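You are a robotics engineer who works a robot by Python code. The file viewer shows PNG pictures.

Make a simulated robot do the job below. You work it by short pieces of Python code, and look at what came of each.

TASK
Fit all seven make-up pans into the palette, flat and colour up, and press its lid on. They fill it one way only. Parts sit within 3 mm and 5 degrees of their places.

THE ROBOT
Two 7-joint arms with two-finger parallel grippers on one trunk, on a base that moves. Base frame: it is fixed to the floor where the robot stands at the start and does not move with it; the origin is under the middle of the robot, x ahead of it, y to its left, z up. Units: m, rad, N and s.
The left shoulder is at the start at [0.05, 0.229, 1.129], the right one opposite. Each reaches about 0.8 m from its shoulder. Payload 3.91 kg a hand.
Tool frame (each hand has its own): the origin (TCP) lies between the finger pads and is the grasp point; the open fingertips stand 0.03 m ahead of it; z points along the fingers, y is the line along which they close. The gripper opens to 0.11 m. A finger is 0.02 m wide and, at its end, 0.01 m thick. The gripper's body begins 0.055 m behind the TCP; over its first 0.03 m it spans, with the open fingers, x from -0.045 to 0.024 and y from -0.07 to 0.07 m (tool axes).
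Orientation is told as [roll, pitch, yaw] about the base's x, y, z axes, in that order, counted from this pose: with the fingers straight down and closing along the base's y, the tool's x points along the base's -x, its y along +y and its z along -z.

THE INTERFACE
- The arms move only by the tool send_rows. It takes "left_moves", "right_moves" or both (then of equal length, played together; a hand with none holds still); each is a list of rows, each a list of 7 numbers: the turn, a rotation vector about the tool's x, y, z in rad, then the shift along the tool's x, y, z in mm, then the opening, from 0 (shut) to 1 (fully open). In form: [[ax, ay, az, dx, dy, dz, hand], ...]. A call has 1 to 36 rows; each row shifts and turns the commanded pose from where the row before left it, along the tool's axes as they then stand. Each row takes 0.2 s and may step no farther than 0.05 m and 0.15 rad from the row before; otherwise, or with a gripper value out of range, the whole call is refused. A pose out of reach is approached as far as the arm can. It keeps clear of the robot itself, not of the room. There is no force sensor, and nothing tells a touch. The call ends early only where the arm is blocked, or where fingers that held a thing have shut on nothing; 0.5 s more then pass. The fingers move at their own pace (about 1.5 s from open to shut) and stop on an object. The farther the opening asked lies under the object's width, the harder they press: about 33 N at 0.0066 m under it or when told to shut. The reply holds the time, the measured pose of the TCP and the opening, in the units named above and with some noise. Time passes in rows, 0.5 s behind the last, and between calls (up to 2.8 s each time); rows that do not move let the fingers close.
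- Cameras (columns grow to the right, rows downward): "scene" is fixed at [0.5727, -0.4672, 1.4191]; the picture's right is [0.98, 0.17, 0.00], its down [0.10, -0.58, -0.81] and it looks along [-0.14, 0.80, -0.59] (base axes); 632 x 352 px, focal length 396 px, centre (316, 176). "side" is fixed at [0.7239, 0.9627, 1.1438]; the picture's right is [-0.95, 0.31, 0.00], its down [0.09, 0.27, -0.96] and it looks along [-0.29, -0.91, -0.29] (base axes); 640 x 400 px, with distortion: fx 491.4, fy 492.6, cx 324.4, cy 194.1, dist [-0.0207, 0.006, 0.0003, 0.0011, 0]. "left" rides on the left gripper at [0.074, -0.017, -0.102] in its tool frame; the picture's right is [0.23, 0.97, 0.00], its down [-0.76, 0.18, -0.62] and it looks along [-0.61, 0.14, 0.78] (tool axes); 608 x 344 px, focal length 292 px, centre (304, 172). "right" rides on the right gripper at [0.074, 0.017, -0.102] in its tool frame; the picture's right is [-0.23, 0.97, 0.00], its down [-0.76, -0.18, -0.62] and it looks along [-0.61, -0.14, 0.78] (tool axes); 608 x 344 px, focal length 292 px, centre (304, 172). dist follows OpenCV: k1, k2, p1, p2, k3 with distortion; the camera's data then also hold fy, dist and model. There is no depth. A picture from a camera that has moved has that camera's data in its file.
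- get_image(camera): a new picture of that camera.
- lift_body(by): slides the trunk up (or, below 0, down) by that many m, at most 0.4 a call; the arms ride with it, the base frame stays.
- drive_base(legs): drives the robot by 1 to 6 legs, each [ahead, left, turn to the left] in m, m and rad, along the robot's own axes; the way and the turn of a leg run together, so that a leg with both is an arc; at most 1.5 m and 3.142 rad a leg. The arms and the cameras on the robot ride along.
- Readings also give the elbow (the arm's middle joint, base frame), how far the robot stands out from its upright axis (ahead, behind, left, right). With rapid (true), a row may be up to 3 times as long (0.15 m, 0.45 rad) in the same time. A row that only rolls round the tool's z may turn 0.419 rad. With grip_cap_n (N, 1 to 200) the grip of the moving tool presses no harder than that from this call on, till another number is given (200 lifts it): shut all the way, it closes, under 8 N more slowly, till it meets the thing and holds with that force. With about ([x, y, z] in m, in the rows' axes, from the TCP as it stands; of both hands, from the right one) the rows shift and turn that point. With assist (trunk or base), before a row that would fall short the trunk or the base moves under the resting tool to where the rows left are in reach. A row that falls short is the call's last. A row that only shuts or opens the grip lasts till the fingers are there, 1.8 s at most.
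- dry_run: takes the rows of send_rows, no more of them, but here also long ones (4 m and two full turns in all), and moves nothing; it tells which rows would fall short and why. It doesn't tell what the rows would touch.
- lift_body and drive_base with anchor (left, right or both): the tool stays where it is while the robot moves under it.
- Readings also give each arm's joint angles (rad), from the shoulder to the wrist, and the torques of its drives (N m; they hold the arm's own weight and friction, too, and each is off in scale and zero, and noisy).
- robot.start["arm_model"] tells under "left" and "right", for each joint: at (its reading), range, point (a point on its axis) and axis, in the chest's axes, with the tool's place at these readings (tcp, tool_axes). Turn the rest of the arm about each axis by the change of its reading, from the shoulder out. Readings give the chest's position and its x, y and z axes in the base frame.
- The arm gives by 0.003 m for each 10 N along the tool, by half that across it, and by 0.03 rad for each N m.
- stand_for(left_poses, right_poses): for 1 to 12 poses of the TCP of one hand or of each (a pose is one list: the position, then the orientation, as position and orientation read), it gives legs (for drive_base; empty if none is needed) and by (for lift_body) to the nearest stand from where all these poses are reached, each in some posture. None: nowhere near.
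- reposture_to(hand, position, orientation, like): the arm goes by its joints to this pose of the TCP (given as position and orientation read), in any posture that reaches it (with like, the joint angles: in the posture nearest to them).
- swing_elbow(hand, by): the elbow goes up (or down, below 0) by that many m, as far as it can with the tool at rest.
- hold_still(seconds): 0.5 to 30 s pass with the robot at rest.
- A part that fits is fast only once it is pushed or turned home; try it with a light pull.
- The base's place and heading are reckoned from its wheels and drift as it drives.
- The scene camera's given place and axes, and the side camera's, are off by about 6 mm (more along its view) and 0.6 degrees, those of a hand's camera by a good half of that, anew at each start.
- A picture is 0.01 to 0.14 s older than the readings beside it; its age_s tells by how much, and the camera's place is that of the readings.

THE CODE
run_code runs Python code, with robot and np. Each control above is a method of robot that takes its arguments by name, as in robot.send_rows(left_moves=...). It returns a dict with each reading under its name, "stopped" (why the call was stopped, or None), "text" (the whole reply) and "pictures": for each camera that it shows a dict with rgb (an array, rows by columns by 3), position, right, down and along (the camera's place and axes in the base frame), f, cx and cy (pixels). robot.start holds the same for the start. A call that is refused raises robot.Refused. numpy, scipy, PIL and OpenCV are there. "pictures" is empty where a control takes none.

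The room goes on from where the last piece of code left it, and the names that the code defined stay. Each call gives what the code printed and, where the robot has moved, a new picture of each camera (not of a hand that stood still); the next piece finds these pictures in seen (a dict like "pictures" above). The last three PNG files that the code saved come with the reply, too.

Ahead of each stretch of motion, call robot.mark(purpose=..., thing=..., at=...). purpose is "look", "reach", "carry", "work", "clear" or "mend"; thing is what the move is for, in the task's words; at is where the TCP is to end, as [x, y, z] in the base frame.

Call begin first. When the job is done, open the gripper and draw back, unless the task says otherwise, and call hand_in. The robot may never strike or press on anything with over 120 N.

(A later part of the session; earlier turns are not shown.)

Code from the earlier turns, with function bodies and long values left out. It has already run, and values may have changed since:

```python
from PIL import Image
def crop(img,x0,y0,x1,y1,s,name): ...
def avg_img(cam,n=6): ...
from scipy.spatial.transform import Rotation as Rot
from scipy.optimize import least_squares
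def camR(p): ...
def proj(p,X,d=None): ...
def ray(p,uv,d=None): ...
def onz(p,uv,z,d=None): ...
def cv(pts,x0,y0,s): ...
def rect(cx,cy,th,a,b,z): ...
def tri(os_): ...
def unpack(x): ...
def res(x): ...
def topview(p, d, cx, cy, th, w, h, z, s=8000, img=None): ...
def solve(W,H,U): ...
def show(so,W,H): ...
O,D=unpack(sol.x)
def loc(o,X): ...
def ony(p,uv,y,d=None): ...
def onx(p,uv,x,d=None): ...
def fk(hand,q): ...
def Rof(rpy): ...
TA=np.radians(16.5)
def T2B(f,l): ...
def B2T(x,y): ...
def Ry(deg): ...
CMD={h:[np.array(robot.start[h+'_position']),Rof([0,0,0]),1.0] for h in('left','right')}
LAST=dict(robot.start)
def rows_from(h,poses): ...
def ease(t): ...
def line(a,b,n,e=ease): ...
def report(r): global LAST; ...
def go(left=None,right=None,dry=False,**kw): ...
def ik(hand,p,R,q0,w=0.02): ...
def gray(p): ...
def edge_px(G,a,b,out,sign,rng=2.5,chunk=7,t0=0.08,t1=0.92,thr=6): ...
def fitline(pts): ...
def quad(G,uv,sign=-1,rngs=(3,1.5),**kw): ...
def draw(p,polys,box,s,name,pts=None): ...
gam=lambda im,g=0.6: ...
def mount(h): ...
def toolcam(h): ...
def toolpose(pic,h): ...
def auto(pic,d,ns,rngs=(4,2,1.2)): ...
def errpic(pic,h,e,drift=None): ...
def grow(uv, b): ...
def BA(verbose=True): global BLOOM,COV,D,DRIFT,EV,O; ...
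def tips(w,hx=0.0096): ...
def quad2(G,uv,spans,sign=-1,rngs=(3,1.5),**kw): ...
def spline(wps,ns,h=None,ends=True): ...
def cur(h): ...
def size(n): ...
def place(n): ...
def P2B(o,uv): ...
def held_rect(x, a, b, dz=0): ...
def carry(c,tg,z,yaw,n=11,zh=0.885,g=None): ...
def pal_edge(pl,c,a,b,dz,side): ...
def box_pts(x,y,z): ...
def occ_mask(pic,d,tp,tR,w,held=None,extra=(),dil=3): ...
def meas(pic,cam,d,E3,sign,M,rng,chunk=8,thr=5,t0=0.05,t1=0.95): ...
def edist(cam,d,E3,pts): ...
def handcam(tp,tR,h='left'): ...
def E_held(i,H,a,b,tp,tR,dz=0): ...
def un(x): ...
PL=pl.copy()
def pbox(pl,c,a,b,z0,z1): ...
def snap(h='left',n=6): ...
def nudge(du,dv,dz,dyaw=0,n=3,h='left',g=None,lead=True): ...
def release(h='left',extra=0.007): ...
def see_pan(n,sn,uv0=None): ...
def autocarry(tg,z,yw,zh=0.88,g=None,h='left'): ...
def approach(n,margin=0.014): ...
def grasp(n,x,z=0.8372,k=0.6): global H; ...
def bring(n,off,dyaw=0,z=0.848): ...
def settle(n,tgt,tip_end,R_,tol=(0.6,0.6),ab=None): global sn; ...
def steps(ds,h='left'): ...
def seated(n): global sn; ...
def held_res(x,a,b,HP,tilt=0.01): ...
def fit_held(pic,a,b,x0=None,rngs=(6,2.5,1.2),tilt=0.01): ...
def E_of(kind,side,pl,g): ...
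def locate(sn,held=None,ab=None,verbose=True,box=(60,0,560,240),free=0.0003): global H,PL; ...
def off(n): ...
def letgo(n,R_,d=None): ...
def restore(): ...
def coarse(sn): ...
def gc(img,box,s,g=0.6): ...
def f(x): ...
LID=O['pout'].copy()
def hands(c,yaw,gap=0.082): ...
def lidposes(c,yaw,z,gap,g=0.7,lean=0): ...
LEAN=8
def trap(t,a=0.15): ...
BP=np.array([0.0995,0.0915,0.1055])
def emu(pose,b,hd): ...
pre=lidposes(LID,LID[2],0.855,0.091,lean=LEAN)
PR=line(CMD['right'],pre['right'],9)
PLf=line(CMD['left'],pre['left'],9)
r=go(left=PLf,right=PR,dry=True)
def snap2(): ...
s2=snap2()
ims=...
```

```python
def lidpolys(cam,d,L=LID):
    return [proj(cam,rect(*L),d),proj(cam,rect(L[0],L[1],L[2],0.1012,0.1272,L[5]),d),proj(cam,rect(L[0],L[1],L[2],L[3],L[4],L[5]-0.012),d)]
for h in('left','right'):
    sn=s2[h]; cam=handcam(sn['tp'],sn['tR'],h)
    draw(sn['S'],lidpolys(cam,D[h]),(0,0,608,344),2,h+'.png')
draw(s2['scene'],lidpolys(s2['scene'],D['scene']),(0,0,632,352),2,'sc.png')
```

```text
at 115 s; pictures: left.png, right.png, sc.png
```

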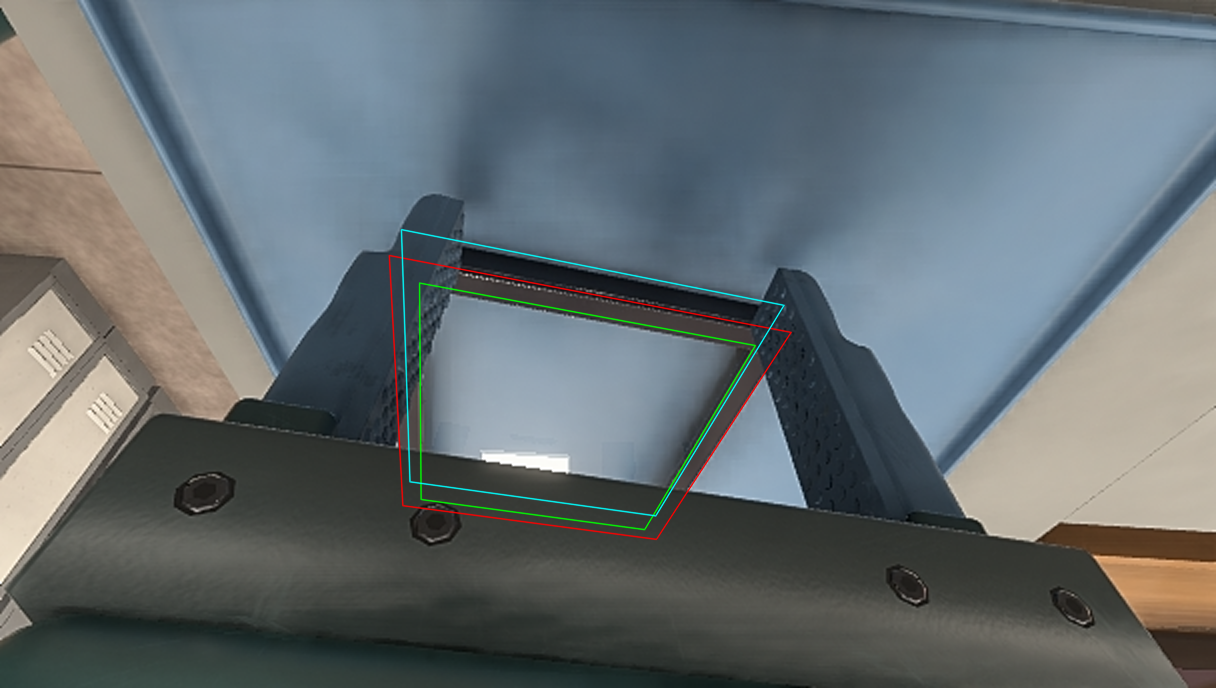

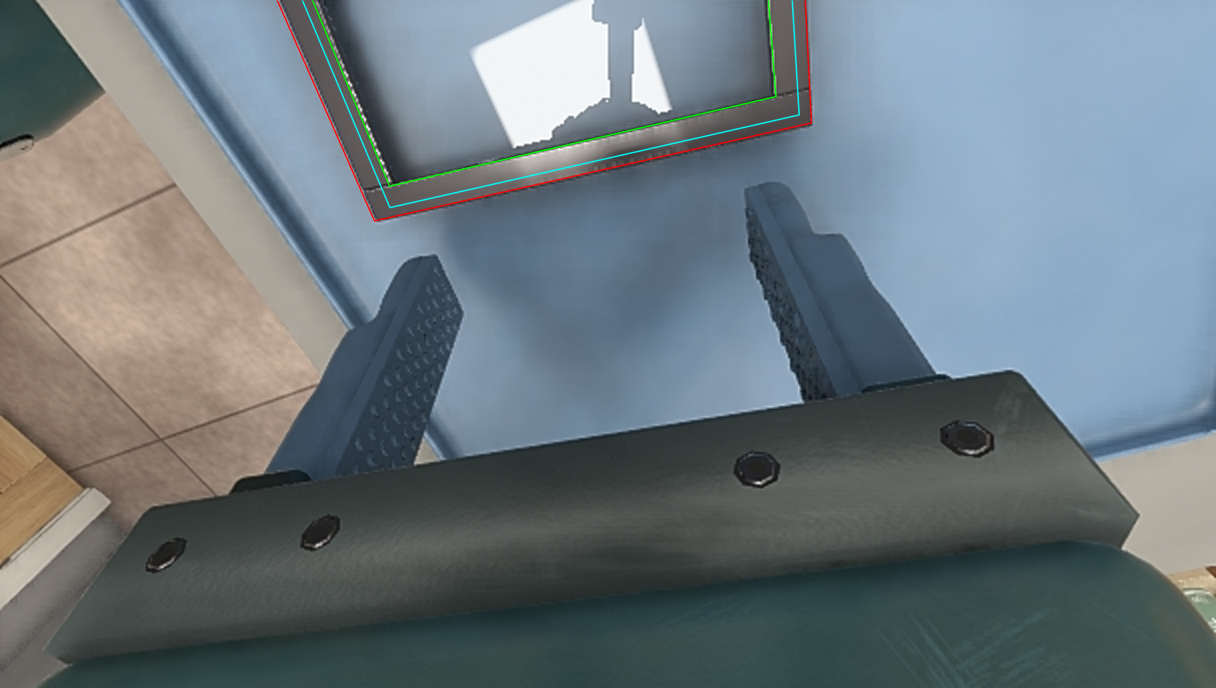

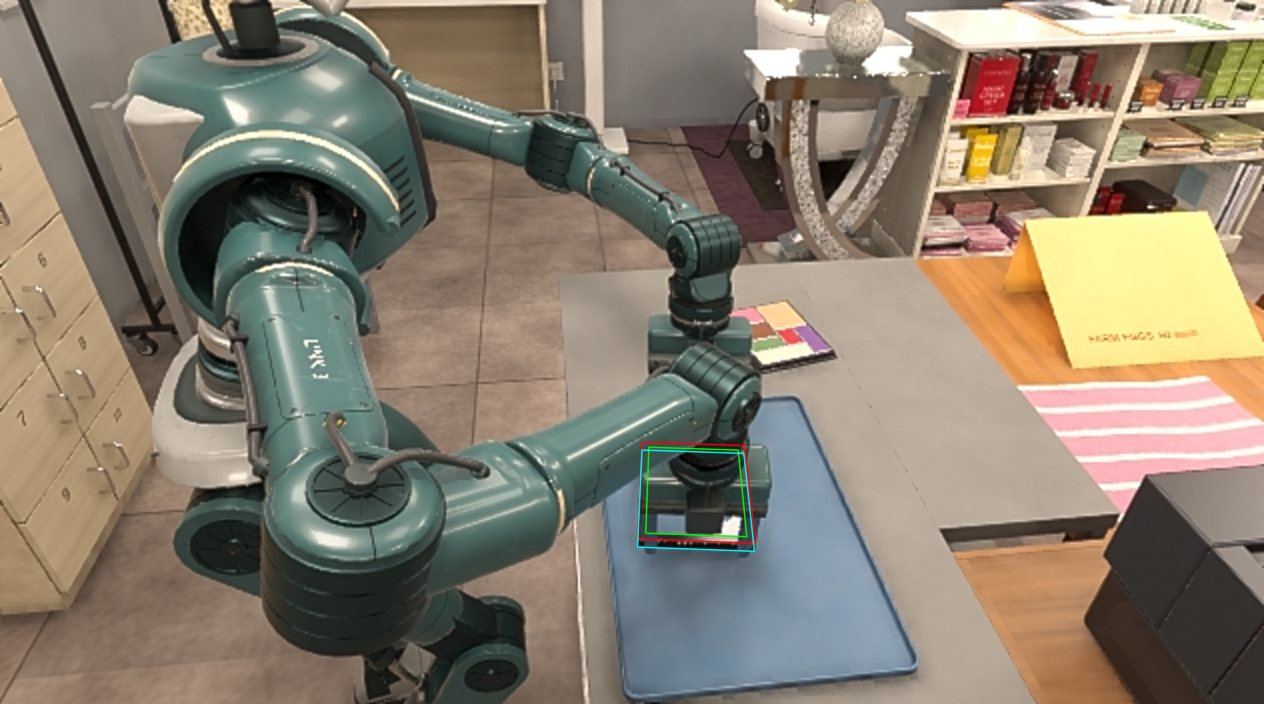

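```python
LW,LL,LF=0.1172,0.1432,0.008
def lid_edge(L,kind,side):
    # L=[x,y,yaw,ztop]
    if kind=='top': return pal_edge(L,(0,0),LW,LL,0,side)
    if kind=='bot': return pal_edge(L,(0,0),LW,LL,-0.012,side)
    if kind=='win': return pal_edge(L,(0,0),LW-2*LF,LL-2*LF,0,side)
    if kind=='winb': return pal_edge(L,(0,0),LW-2*LF,LL-2*LF,-0.003,side)
def fit_lid(sn,h,L0,edges,mask=None,zs=0.0005):
    cam=dict(handcam(sn['tp'],sn['tR'],h),rgb=sn['S']['rgb']); L=np.array(L0,float)
    M=occ_mask(cam,D[h],sn['tp'],sn['tR'],sn['w']) if h=='left' else None
    for rng in(4,2.5,1.2):
        FE=[]
        for k,s,sg in edges:
            pts=meas(sn['S'],cam,D[h],lid_edge(L,k,s),sg,M,rng,thr=8)
            if len(pts)>=2: FE.append((k,s,pts))
        def f(x): return np.r_[np.concatenate([edist(cam,D[h],lid_edge(x,k,s),p)/0.25/np.sqrt(max(1,len(p)/3)) for k,s,p in FE]),(x-L0)/[.01,.01,.1,zs]]
        L=least_squares(f,L,loss='soft_l1',x_scale='jac').x
    print(h,'; '.join(f'{k}{s}({len(p)}) {edist(cam,D[h],lid_edge(L,k,s),p).mean():.2f}' for k,s,p in FE))
    print('  lid off (u,v mm)',loc(L0,np.r_[L[:2],0]).round(2),'yaw',np.degrees(L[2]-L0[2]).round(2),'z',((L[3]-L0[3])*1000).round(2))
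    draw(sn['S'],[],(130,0,470,260),3,h+'.png',pts=[q for k,s,p in FE for q in p])
    return L
L0=np.r_[LID[:3],LID[5]]
LLft=fit_lid(s2['left'],'left',L0,[('bot','+v',1),('win','+v',-1),('top','+u',1),('winb','+u',-1),('winb','-u',-1)],zs=0.001)
LRgt=fit_lid(s2['right'],'right',L0,[('top','-v',1),('top','+u',1),('top','-u',1),('winb','-v',-1)],zs=0.001)
for h,L in(('left',LLft),('right',LRgt)):
    sn=s2[h]; T=tips(sn['w'])@sn['tR'].T+sn['tp']; print(h,loc(L,T).round(1).tolist(),((T[:,2]-L[3])*1000).round(1),'read-cmd',((sn['tp']-sn['cmd'][0])*1000).round(1))
```

```text
left bot+v(17) 0.06; win+v(17) -0.06; top+u(6) -0.20; winb+u(5) 0.23; winb-u(3) 0.01
  lid off (u,v mm) [[-0.12 -1.65]] yaw -0.1 z 0.22
right top-v(25) 0.67; top+u(3) -0.04; top-u(11) -0.04; winb-v(18) -0.72
  lid off (u,v mm) [[ 0.39 -0.4 ]] yaw -0.01 z -0.13
left [[-37.5, 102.1], [-37.5, 83.1], [39.2, 102.2], [39.2, 83.2]] [ 9.3 12.   9.6 12.2] read-cmd [0.8 0.1 0.1]
right [[-40.0, -79.9], [-39.9, -98.9], [38.2, -79.8], [38.3, -98.9]] [13.7 10.9 13.8 11.1] read-cmd [-0.7  1.   1.3]
at 115 s; pictures: left.png, right.png
```

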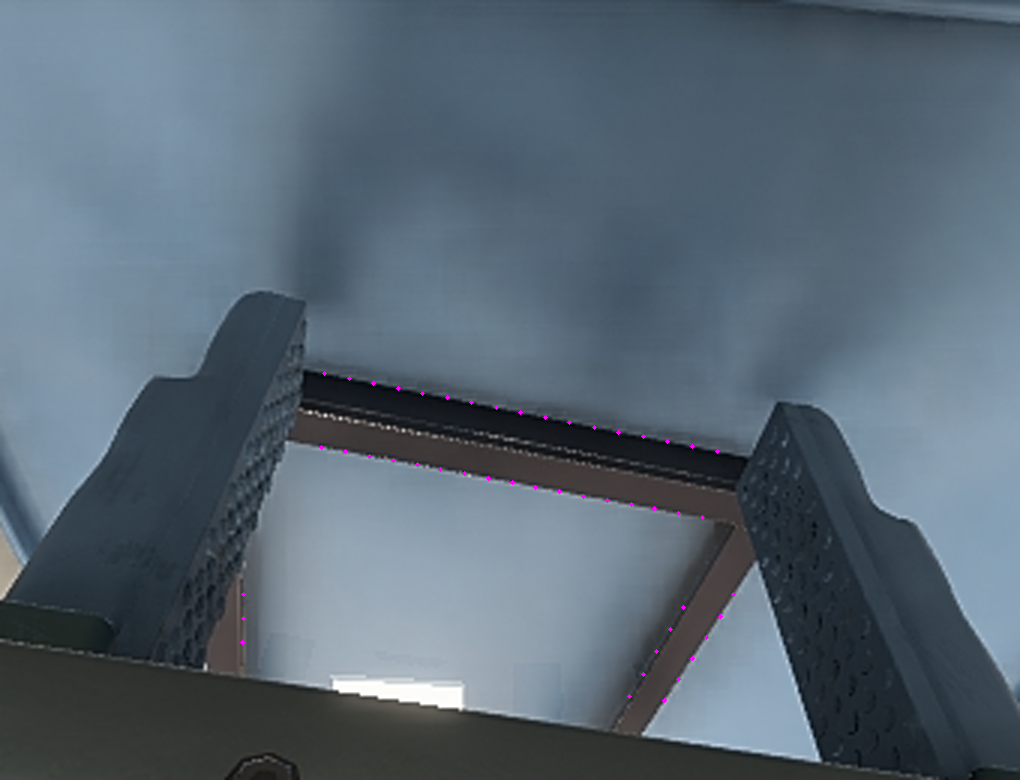

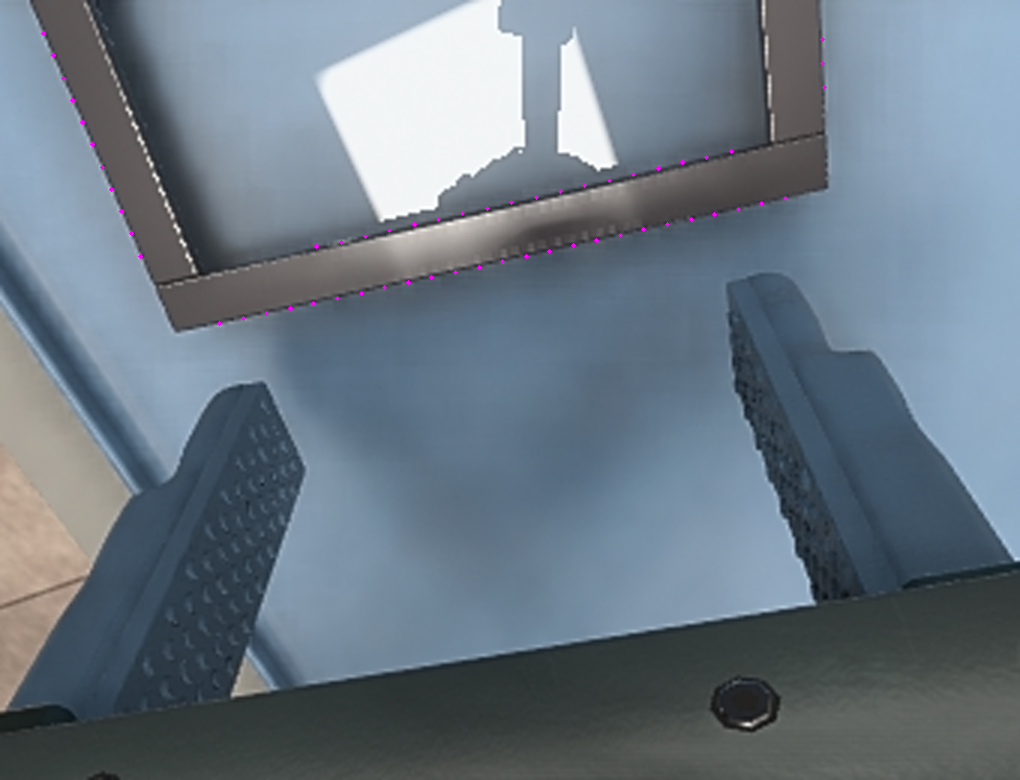

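```python
LC=P2B(L0,[0,-0.0016]); LY=LID[2]-np.radians(0.05)
ZOFF={'left':0.0,'right':-0.001}
def LP(c,yaw,z,gap,g=0.7):
    P=lidposes(c,yaw,z,gap,g,lean=LEAN)
    for h in P: P[h][0][2]+=ZOFF[h]
    return P
def both(Ps,**kw): return go(left=[P['left'] for P in Ps],right=[P['right'] for P in Ps],**kw)
def torq(n=4):
    o={'left':[],'right':[]}
    for i in range(n):
        r=robot.get_image(camera='side')
        for h in o: o[h].append(r[[k for k in r if k.startswith(h) and 'torq' in k][0]])
    return {h:np.mean(o[h],0) for h in o}
print([k for k in LAST if k not in('pictures','text')])
P=LP(LC,LY,0.8387,0.0855)
robot.mark(purpose='reach',thing='lid',at=[float(v) for v in P['left'][0]])
r=go(left=line(CMD['left'],P['left'],4),right=line(CMD['right'],P['right'],4))
s3=snap2()
LLft=fit_lid(s3['left'],'left',LLft,[('bot','+v',1),('win','+v',-1),('top','+u',1),('winb','+u',-1),('winb','-u',-1)],zs=0.001)
LRgt=fit_lid(s3['right'],'right',LRgt,[('top','-v',1),('top','+u',1),('top','-u',1),('winb','-v',-1)],zs=0.001)
for h,L in(('left',LLft),('right',LRgt)):
    sn=s3[h]; T=tips(sn['w'])@sn['tR'].T+sn['tp']; print(h,loc(L,T).round(1).tolist(),((T[:,2]-L[3])*1000).round(1),'read-cmd',((sn['tp']-sn['cmd'][0])*1000).round(1))
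```

```text
['stopped', 't', 'left_position', 'left_orientation', 'left_gripper_width', 'left_joint angles', 'left_joint torques', 'left_elbow', 'right_position', 'right_orientation', 'right_gripper_width', 'right_joint angles', 'right_joint torques', 'right_elbow', "left joints allow a turn about the tool's z of", "right joints allow a turn about the tool's z of", 'trunk travel left (down, up)', 'robot x, y, heading', 'stands out', 'chest position', 'chest axes']
t 116.0 stopped None chest [0.0578, 0.2137, 1.1266] base [0.0595, 0.2149, 0.429]
  left [0.5162, 0.2228, 0.8391] [0.003, -0.139, -1.434] w 0.0767 err mm [0.3 0.8 0.7] mrad [ 1. -3. -0.] 
    q [1.246, -0.276, -1.473, 1.038, 1.279, -1.452, -0.569] tq [19.23, -3.66, 4.97, 1.41, 0.11, 0.23, -0.08] elbow [0.3058, 0.4661, 1.0348]
  right [0.5415, 0.0438, 0.8391] [0.002, 0.143, -1.433] w 0.0782 err mm [ 1.1 -0.6  1.7] mrad [ 4. -1.  0.] 
    q [1.131, 1.426, -1.429, 2.023, -1.667, 1.222, -0.689] tq [7.97, 2.77, 5.79, 0.73, 0.13, -0.11, 0.01] elbow [0.3824, -0.2241, 1.1]
left bot+v(16) 0.07; win+v(18) -0.07; top+u(4) -0.37; winb+u(3) 0.41
  lid off (u,v mm) [[-0.72  0.23]] yaw -0.14 z -0.67
right top-v(22) 0.58; top+u(5) -0.03; top-u(13) -0.04; winb-v(23) -0.54
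  lid off (u,v mm) [[0.6  0.13]] yaw -0.18 z -0.3
left [[-38.2, 95.0], [-38.1, 75.9], [38.5, 95.2], [38.6, 76.2]] [-6.5 -3.9 -6.3 -3.6] read-cmd [-0.5  0.1 -0.1]
right [[-39.2, -76.9], [-39.1, -95.9], [39.0, -76.7], [39.1, -95.7]] [-3.7 -6.5 -3.6 -6.4] read-cmd [0.6 0.5 0.9]
at 116 s; pictures: scene, right, left, side, left.png, right.png
```

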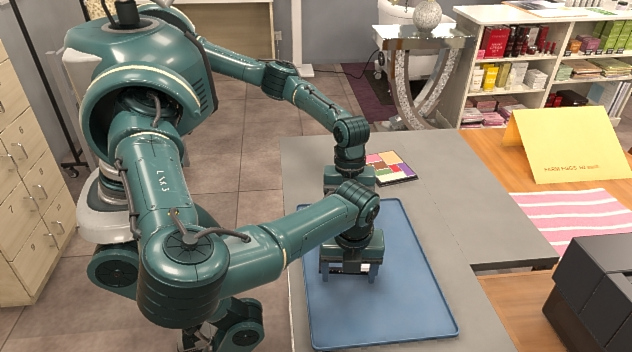

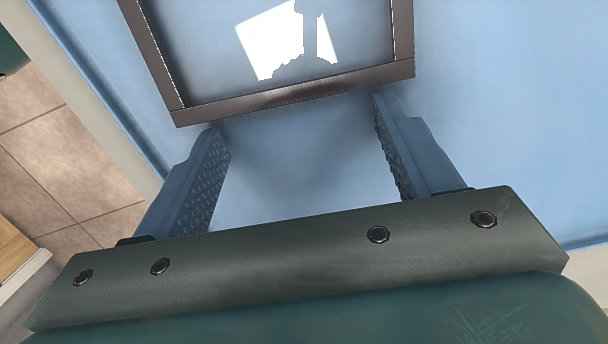

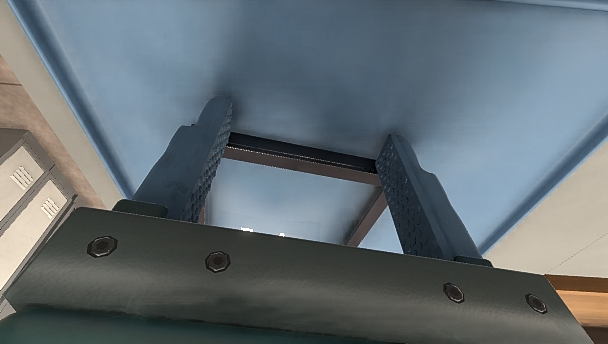

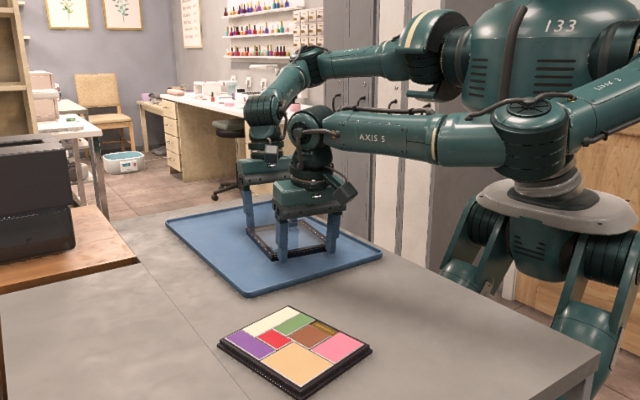

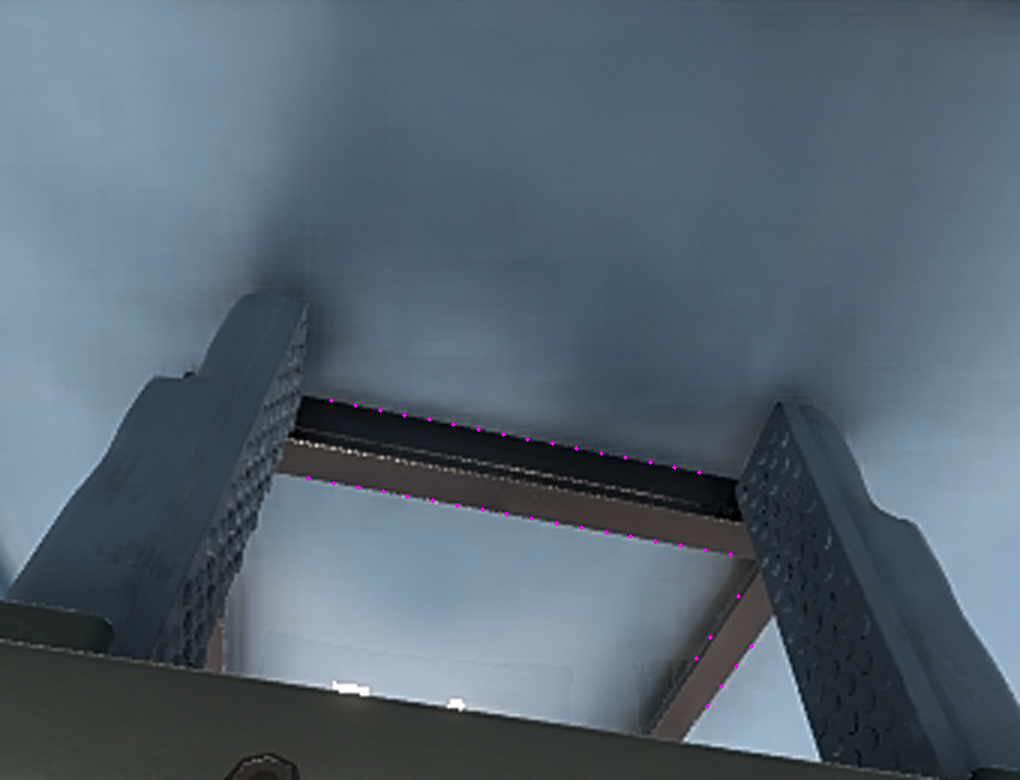

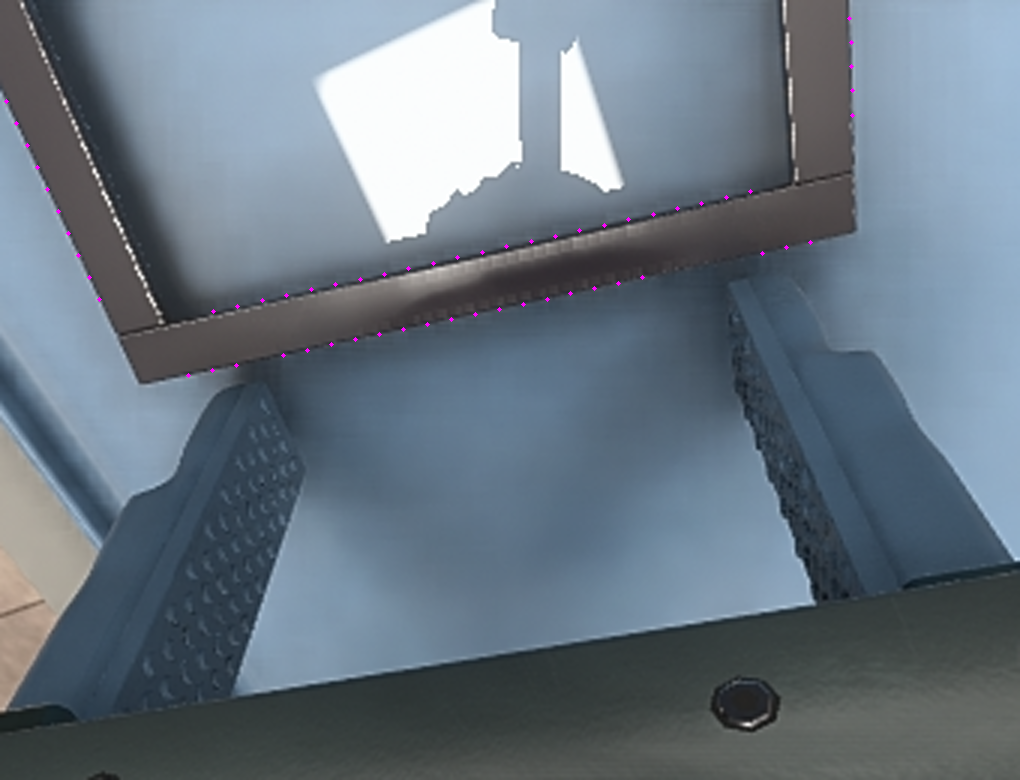

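```python
def torq(n=6):
    o={'left':[],'right':[]}
    for i in range(n):
        r=robot.get_image(camera='side')
        for h in o:
            if h+'_joint torques' in r: o[h].append(r[h+'_joint torques'])
    return {h:(np.mean(o[h],0) if o[h] else np.array(LAST[h+'_joint torques'])) for h in o}
T0=torq(); print(T0)
LC=P2B(L0,[0,-0.00125]); LY=LID[2]-np.radians(0.15)
Ps=[LP(LC,LY,z,g) for z,g in[(0.8382,0.0835),(0.8380,0.0810),(0.8380,0.0792),(0.8380,0.0783)]]
robot.mark(purpose='reach',thing='lid',at=[float(v) for v in Ps[-1]['left'][0]])
r=both(Ps)
T1=torq(); print({h:(T1[h]-T0[h]).round(2) for h in T1})
s4=snap2()
EL=[('bot','+v',1),('win','+v',-1),('top','+u',1),('winb','+u',-1),('winb','-u',-1)]; ER=[('top','-v',1),('top','+u',1),('top','-u',1),('winb','-v',-1)]
LLft=fit_lid(s4['left'],'left',LLft,EL,zs=0.001)
LRgt=fit_lid(s4['right'],'right',LRgt,ER,zs=0.001)
for h,L in(('left',LLft),('right',LRgt)):
    sn=s4[h]; T=tips(sn['w'])@sn['tR'].T+sn['tp']; print(h,loc(L,T).round(1).tolist(),((T[:,2]-L[3])*1000).round(1),'read-cmd',((sn['tp']-sn['cmd'][0])*1000).round(1))
```

```text
{'left': array([19.23, -3.66,  4.97,  1.41,  0.11,  0.23, -0.08]), 'right': array([ 7.97,  2.77,  5.79,  0.73,  0.13, -0.11,  0.01])}
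t 117.1 stopped None chest [0.0578, 0.2137, 1.1266] base [0.0595, 0.2149, 0.429]
  left [0.5177, 0.2184, 0.8368] [0.004, -0.128, -1.434] w 0.0767 err mm [ 0.8  3.1 -0.9] mrad [12. -2.  2.] 
    q [1.246, -0.297, -1.477, 1.012, 1.274, -1.454, -0.572] tq [18.24, -6.21, 5.49, 2.65, 0.84, 1.57, -0.04] elbow [0.305, 0.4587, 1.0339]
  right [0.5386, 0.0484, 0.8378] [0.001, 0.132, -1.436] w 0.0782 err mm [-0.6 -3.4  1.1] mrad [-7. -2. -1.] 
    q [1.131, 1.412, -1.429, 2.026, -1.681, 1.234, -0.668] tq [9.17, 0.06, 6.27, 2.75, 0.72, -1.56, 0.09] elbow [0.3855, -0.2217, 1.0981]
{'left': array([-0.99, -2.55,  0.52,  1.24,  0.73,  1.34,  0.04]), 'right': array([ 1.2 , -2.71,  0.48,  2.02,  0.59, -1.45,  0.08])}
left bot+v(17) 0.10; win+v(19) -0.11; top+u(4) -0.47; winb+u(6) 0.33
  lid off (u,v mm) [[ 0.63 -1.74]] yaw 0.2 z -0.25
right top-v(22) 0.36; top+u(6) -0.01; top-u(15) -0.01; winb-v(23) -0.34
  lid off (u,v mm) [[-0.45 -1.12]] yaw 0.1 z 0.6
left [[-37.5, 92.5], [-37.5, 73.5], [39.2, 92.6], [39.2, 73.5]] [-7.8 -5.4 -7.6 -5.2] read-cmd [ 0.   2.5 -1.1]
right [[-40.5, -72.1], [-40.5, -91.1], [37.7, -72.2], [37.7, -91.2]] [-4.9 -7.4 -4.9 -7.4] read-cmd [-0.3 -3.4  1.1]
at 117 s; pictures: scene, right, left, side, left.png, right.png
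```

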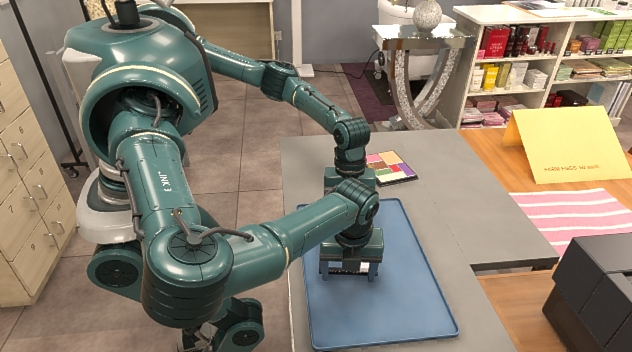

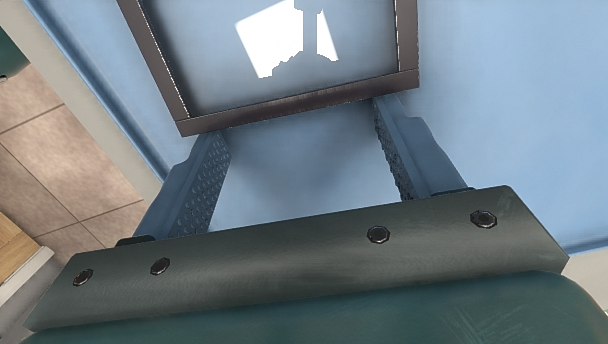

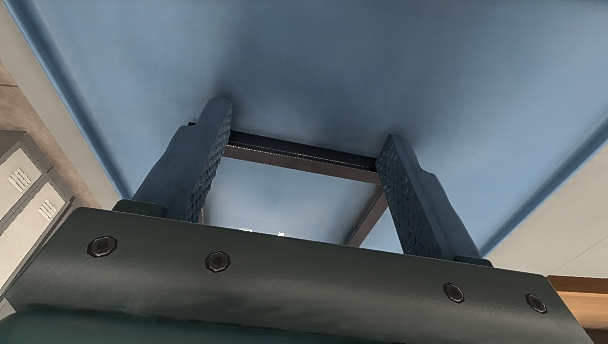

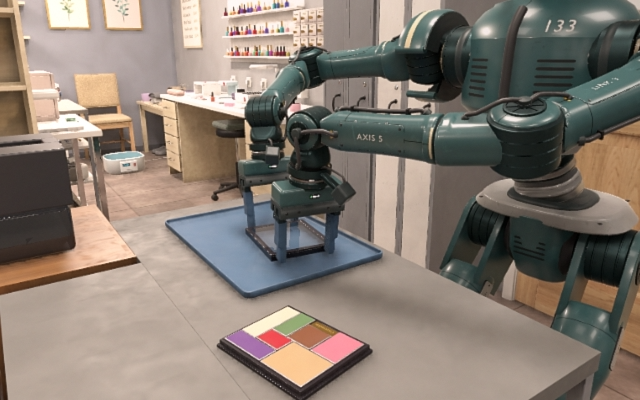

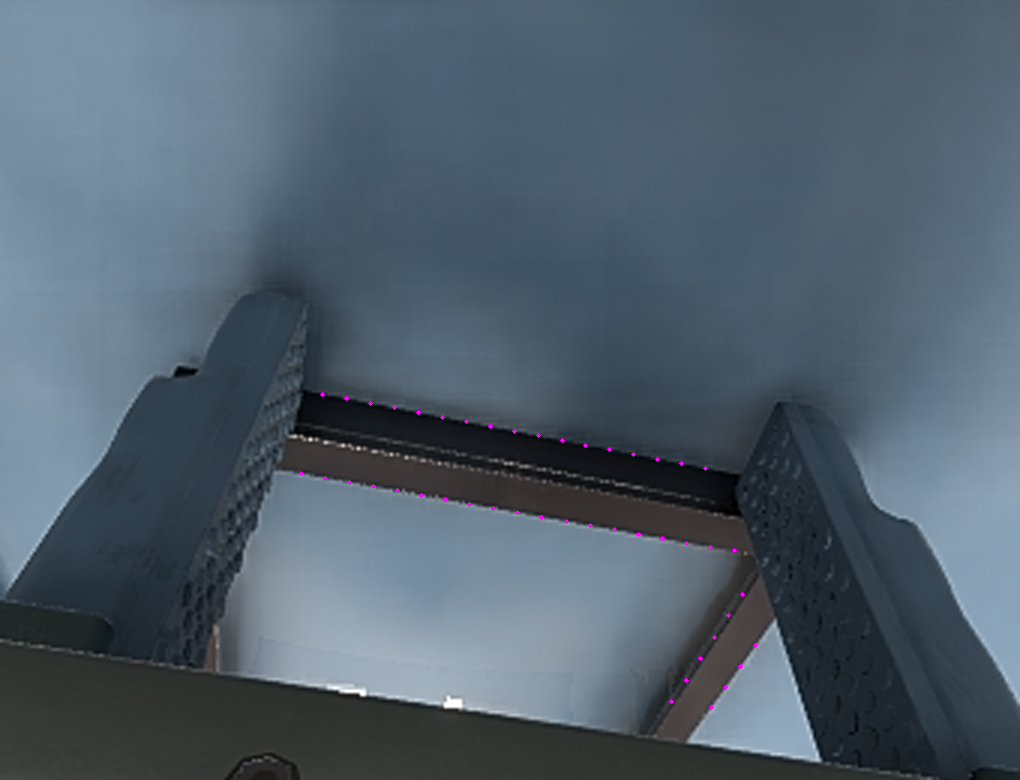

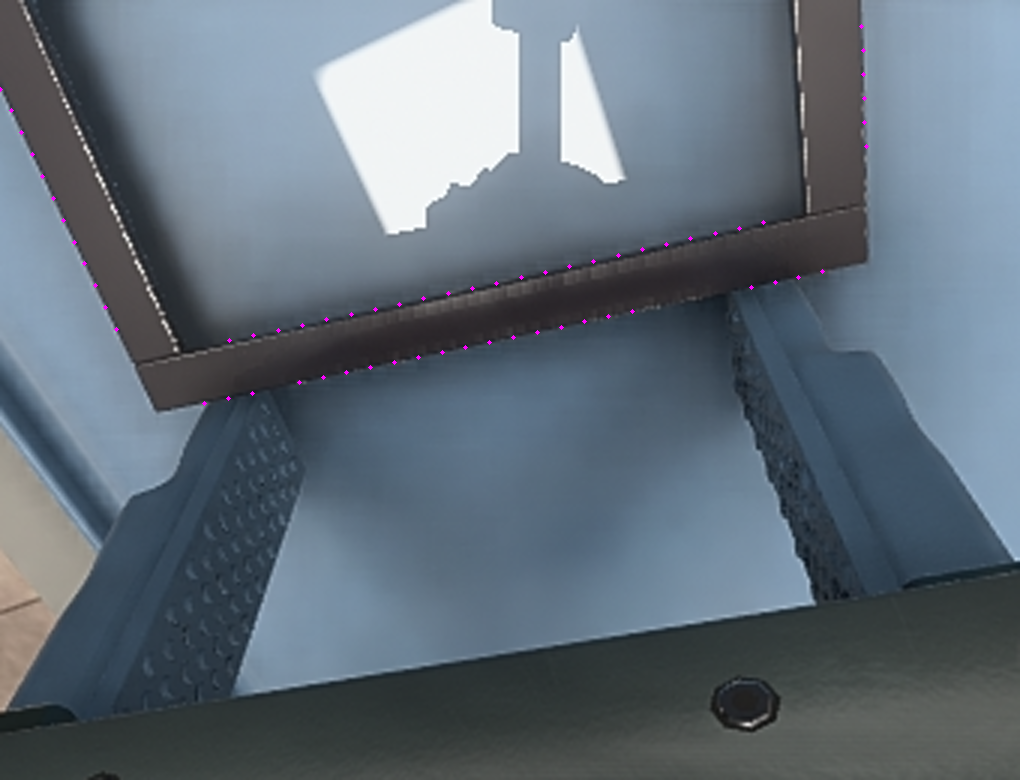

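```python
GAP=0.0755
Ps=[LP(LC,LY,z,g) for z,g in[(0.8382,0.0768),(0.8385,GAP),(0.8400,GAP),(0.8445,GAP),(0.8505,GAP),(0.8545,GAP)]]
robot.mark(purpose='carry',thing='lid',at=[float(v) for v in LP(PL,PL[2],0.838,GAP)['left'][0]])
r=both(Ps)
T1=torq(1); print({h:(T1[h]-T0[h]).round(2) for h in T1})
s5=snap2()
LLft=fit_lid(s5['left'],'left',LLft+[0,0,0,0.016],EL,zs=0.001)
LRgt=fit_lid(s5['right'],'right',LRgt+[0,0,0,0.016],ER,zs=0.001)
for h,L in(('left',LLft),('right',LRgt)):
    sn=s5[h]; T=tips(sn['w'])@sn['tR'].T+sn['tp']; print(h,loc(L,T).round(1).tolist(),((T[:,2]-L[3])*1000).round(1),'read-cmd',((sn['tp']-sn['cmd'][0])*1000).round(1))
crop(s5['side']['rgb'],210,170,380,280,6,'b.png')
```

```text
t 118.8 stopped None chest [0.0579, 0.2137, 1.1266] base [0.0595, 0.2149, 0.429]
  left [0.5175, 0.2193, 0.8524] [0.004, -0.117, -1.432] w 0.0767 err mm [ 0.2  6.8 -1.8] mrad [23. -1.  4.] 
    q [1.272, -0.3, -1.459, 1.026, 1.283, -1.489, -0.56] tq [19.02, -8.2, 6.75, 3.01, 1.41, 2.83, 0.02] elbow [0.3052, 0.4585, 1.0426]
  right [0.538, 0.0493, 0.8542] [0.001, 0.123, -1.436] w 0.0782 err mm [-0.8 -5.3  1. ] mrad [-16.  -3.  -1.] 
    q [1.154, 1.415, -1.403, 2.044, -1.663, 1.283, -0.656] tq [9.68, -1.34, 7.42, 3.73, 1.27, -2.87, 0.08] elbow [0.3849, -0.2226, 1.1037]
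{'left': array([-0.21, -4.54,  1.78,  1.6 ,  1.3 ,  2.6 ,  0.1 ]), 'right': array([ 1.71, -4.11,  1.63,  3.  ,  1.14, -2.76,  0.07])}
left bot+v(17) -0.05; win+v(18) 0.06; top+u(5) -0.00; winb+u(7) -0.02
  lid off (u,v mm) [[-0.41  2.66]] yaw 0.6 z -0.67
right top-v(26) 0.29; top+u(6) -0.04; top-u(15) -0.02; winb-v(23) -0.31
  lid off (u,v mm) [[-0.32  0.13]] yaw 0.23 z -1.57
left [[-35.3, 91.5], [-35.5, 72.5], [41.4, 90.9], [41.2, 71.8]] [-7.3 -5.  -6.9 -4.7] read-cmd [ 0.3  6.4 -1.7]
right [[-40.4, -71.8], [-40.5, -90.9], [37.8, -72.2], [37.7, -91.3]] [-3.9 -6.3 -3.9 -6.2] read-cmd [ 0.1 -5.6  0.2]
at 119 s; pictures: scene, right, left, side, left.png, right.png, b.png
```

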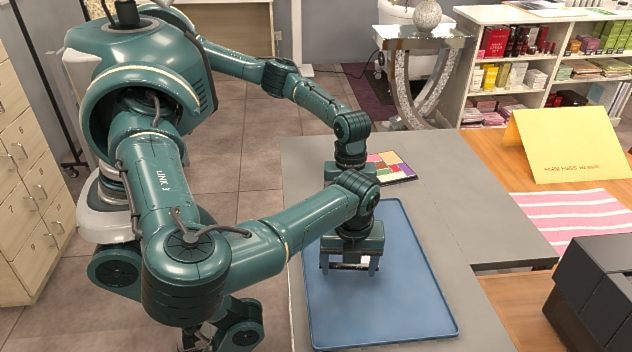

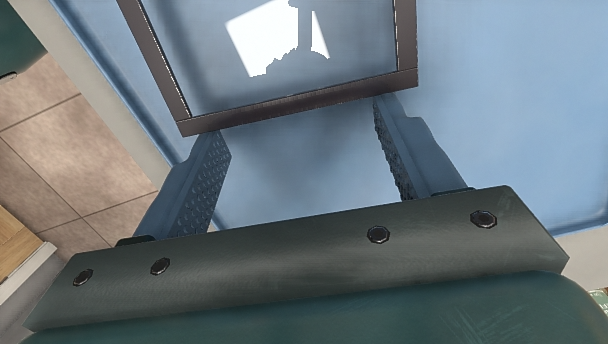

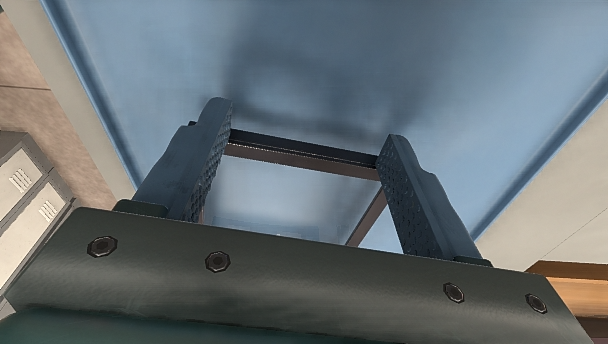

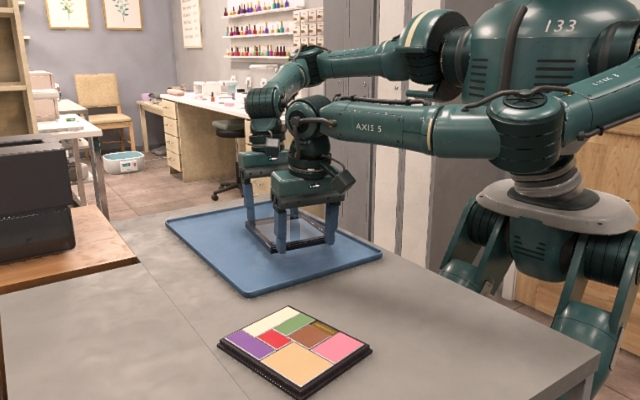

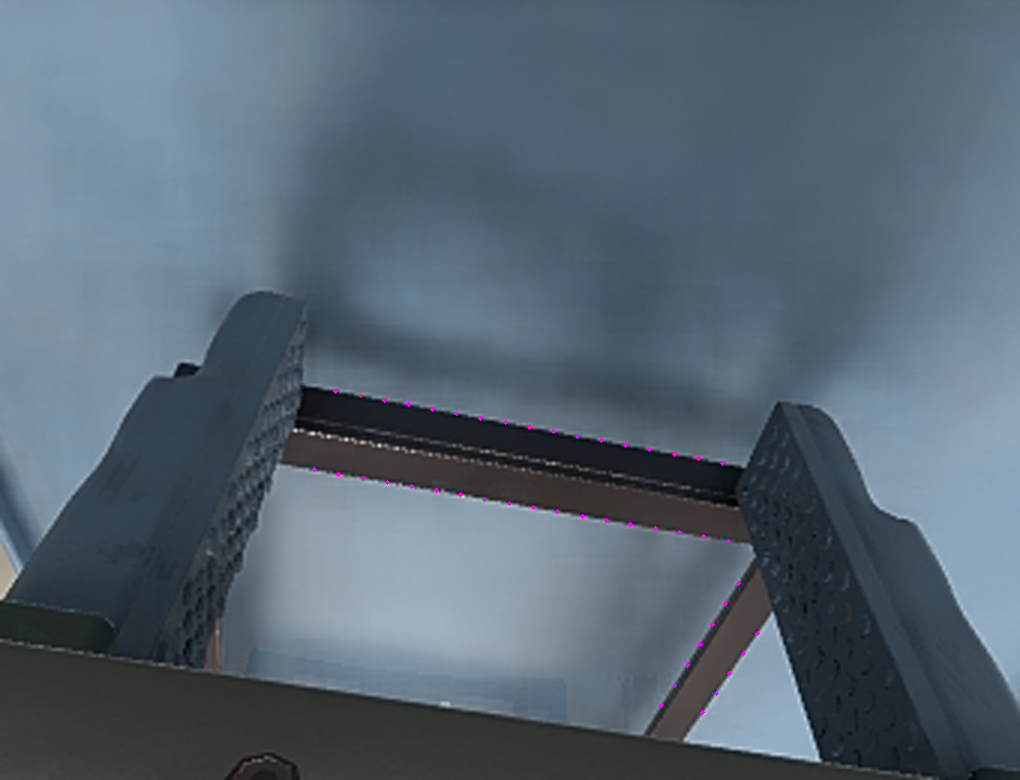

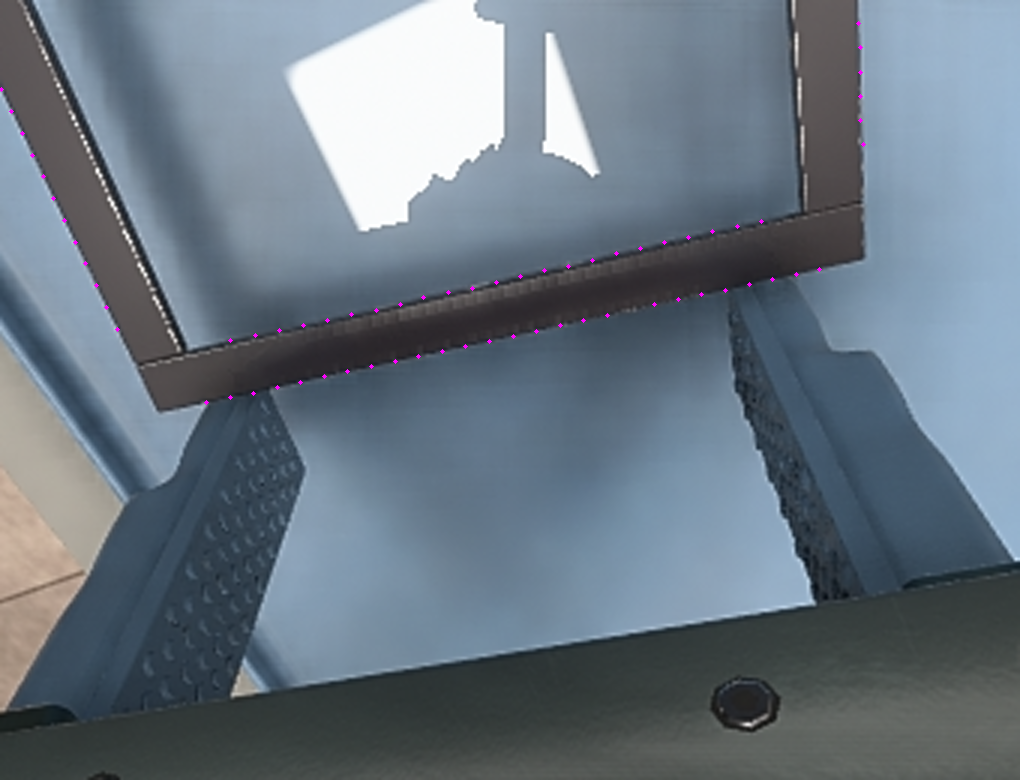

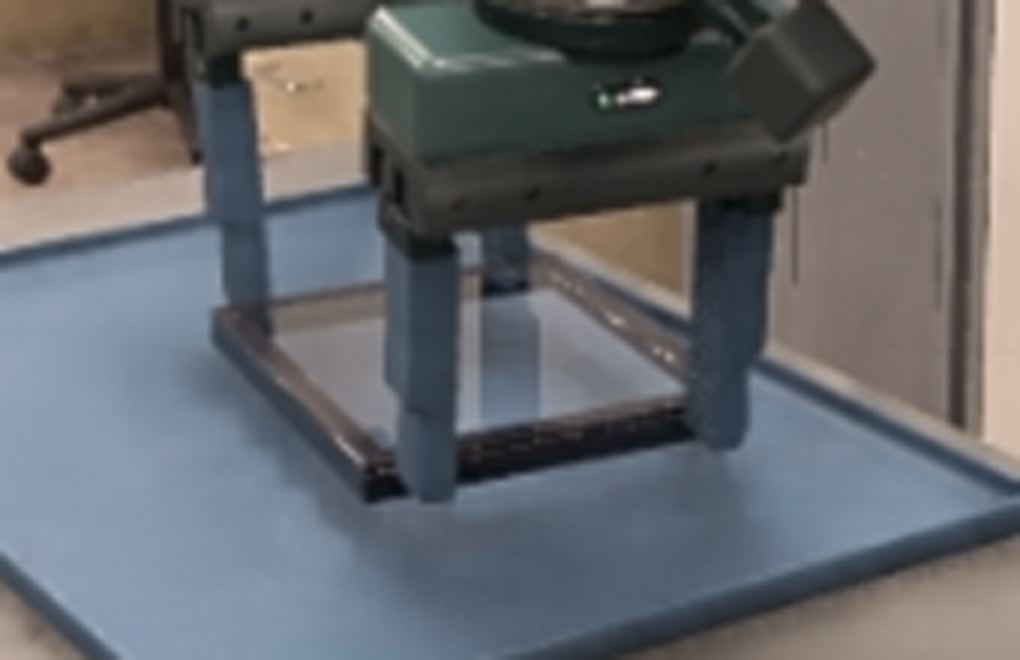

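```python
s6=snap2(); print(s6['left']['S']['r'].keys(), s6['left']['S']['r'].get('t'))
def rel(s,h,L,E):
    L=fit_lid(s[h],h,L,E,zs=0.002); sn=s[h]; T=tips(sn['w'])@sn['tR'].T+sn['tp']; print('  ',h,loc(L,T).round(1).tolist(),((T[:,2]-L[3])*1000).round(1)); return L
_=rel(s6,'right',LRgt,ER); _=rel(s6,'left',LLft,EL)
print('lid vs cmd centre', loc(np.r_[LC,LY],np.r_[LLft[:2],0]),loc(np.r_[LC,LY],np.r_[LRgt[:2],0]),np.degrees([LLft[2]-LY,LRgt[2]-LY]),LLft[3],LRgt[3])
def carry_path(c1,y1,z1,n=18,zh=0.872):
    out=[]; z0=0.8545
    for i in range(1,n+1):
        t=i/n; s=ease(t)
        z=z0+(z1-z0)*s+(zh-(z0+z1)/2)*np.sin(np.pi*t)**1.0
        out.append(LP(LC+(np.array(c1)-LC)*s,LY+(y1-LY)*s,z,GAP))
    return out
PC=PL[:2]+[0.0,-0.001]; PY=PL[2]
Ps=carry_path(PC,PY,0.858,n=20)
r=both(Ps,dry=True)
```

```text
dict_keys(['stopped', 'text', 'taken']) None
right top-v(26) 0.29; top+u(6) -0.03; top-u(15) -0.01; winb-v(23) -0.31
  lid off (u,v mm) [[-0. -0.]] yaw 0.0 z -0.01
   right [[-40.4, -71.8], [-40.5, -90.9], [37.8, -72.2], [37.7, -91.3]] [-3.9 -6.3 -3.9 -6.2]
left bot+v(17) -0.01; win+v(19) 0.02; top+u(5) 0.01; winb+u(7) -0.03
  lid off (u,v mm) [[ 0.18 -0.25]] yaw 0.02 z -0.27
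   left [[-35.5, 91.8], [-35.7, 72.7], [41.2, 91.1], [41.0, 72.0]] [-7.  -4.8 -6.7 -4.4]
lid vs cmd centre [[-0.617   0.7542]] [[ 0.2139 -0.0132]] [0.7038 0.2948] 0.8287146182224363 0.8286826902826495
every row is in reach
at 119 s; pictures: scene, side, right.png, left.png
```

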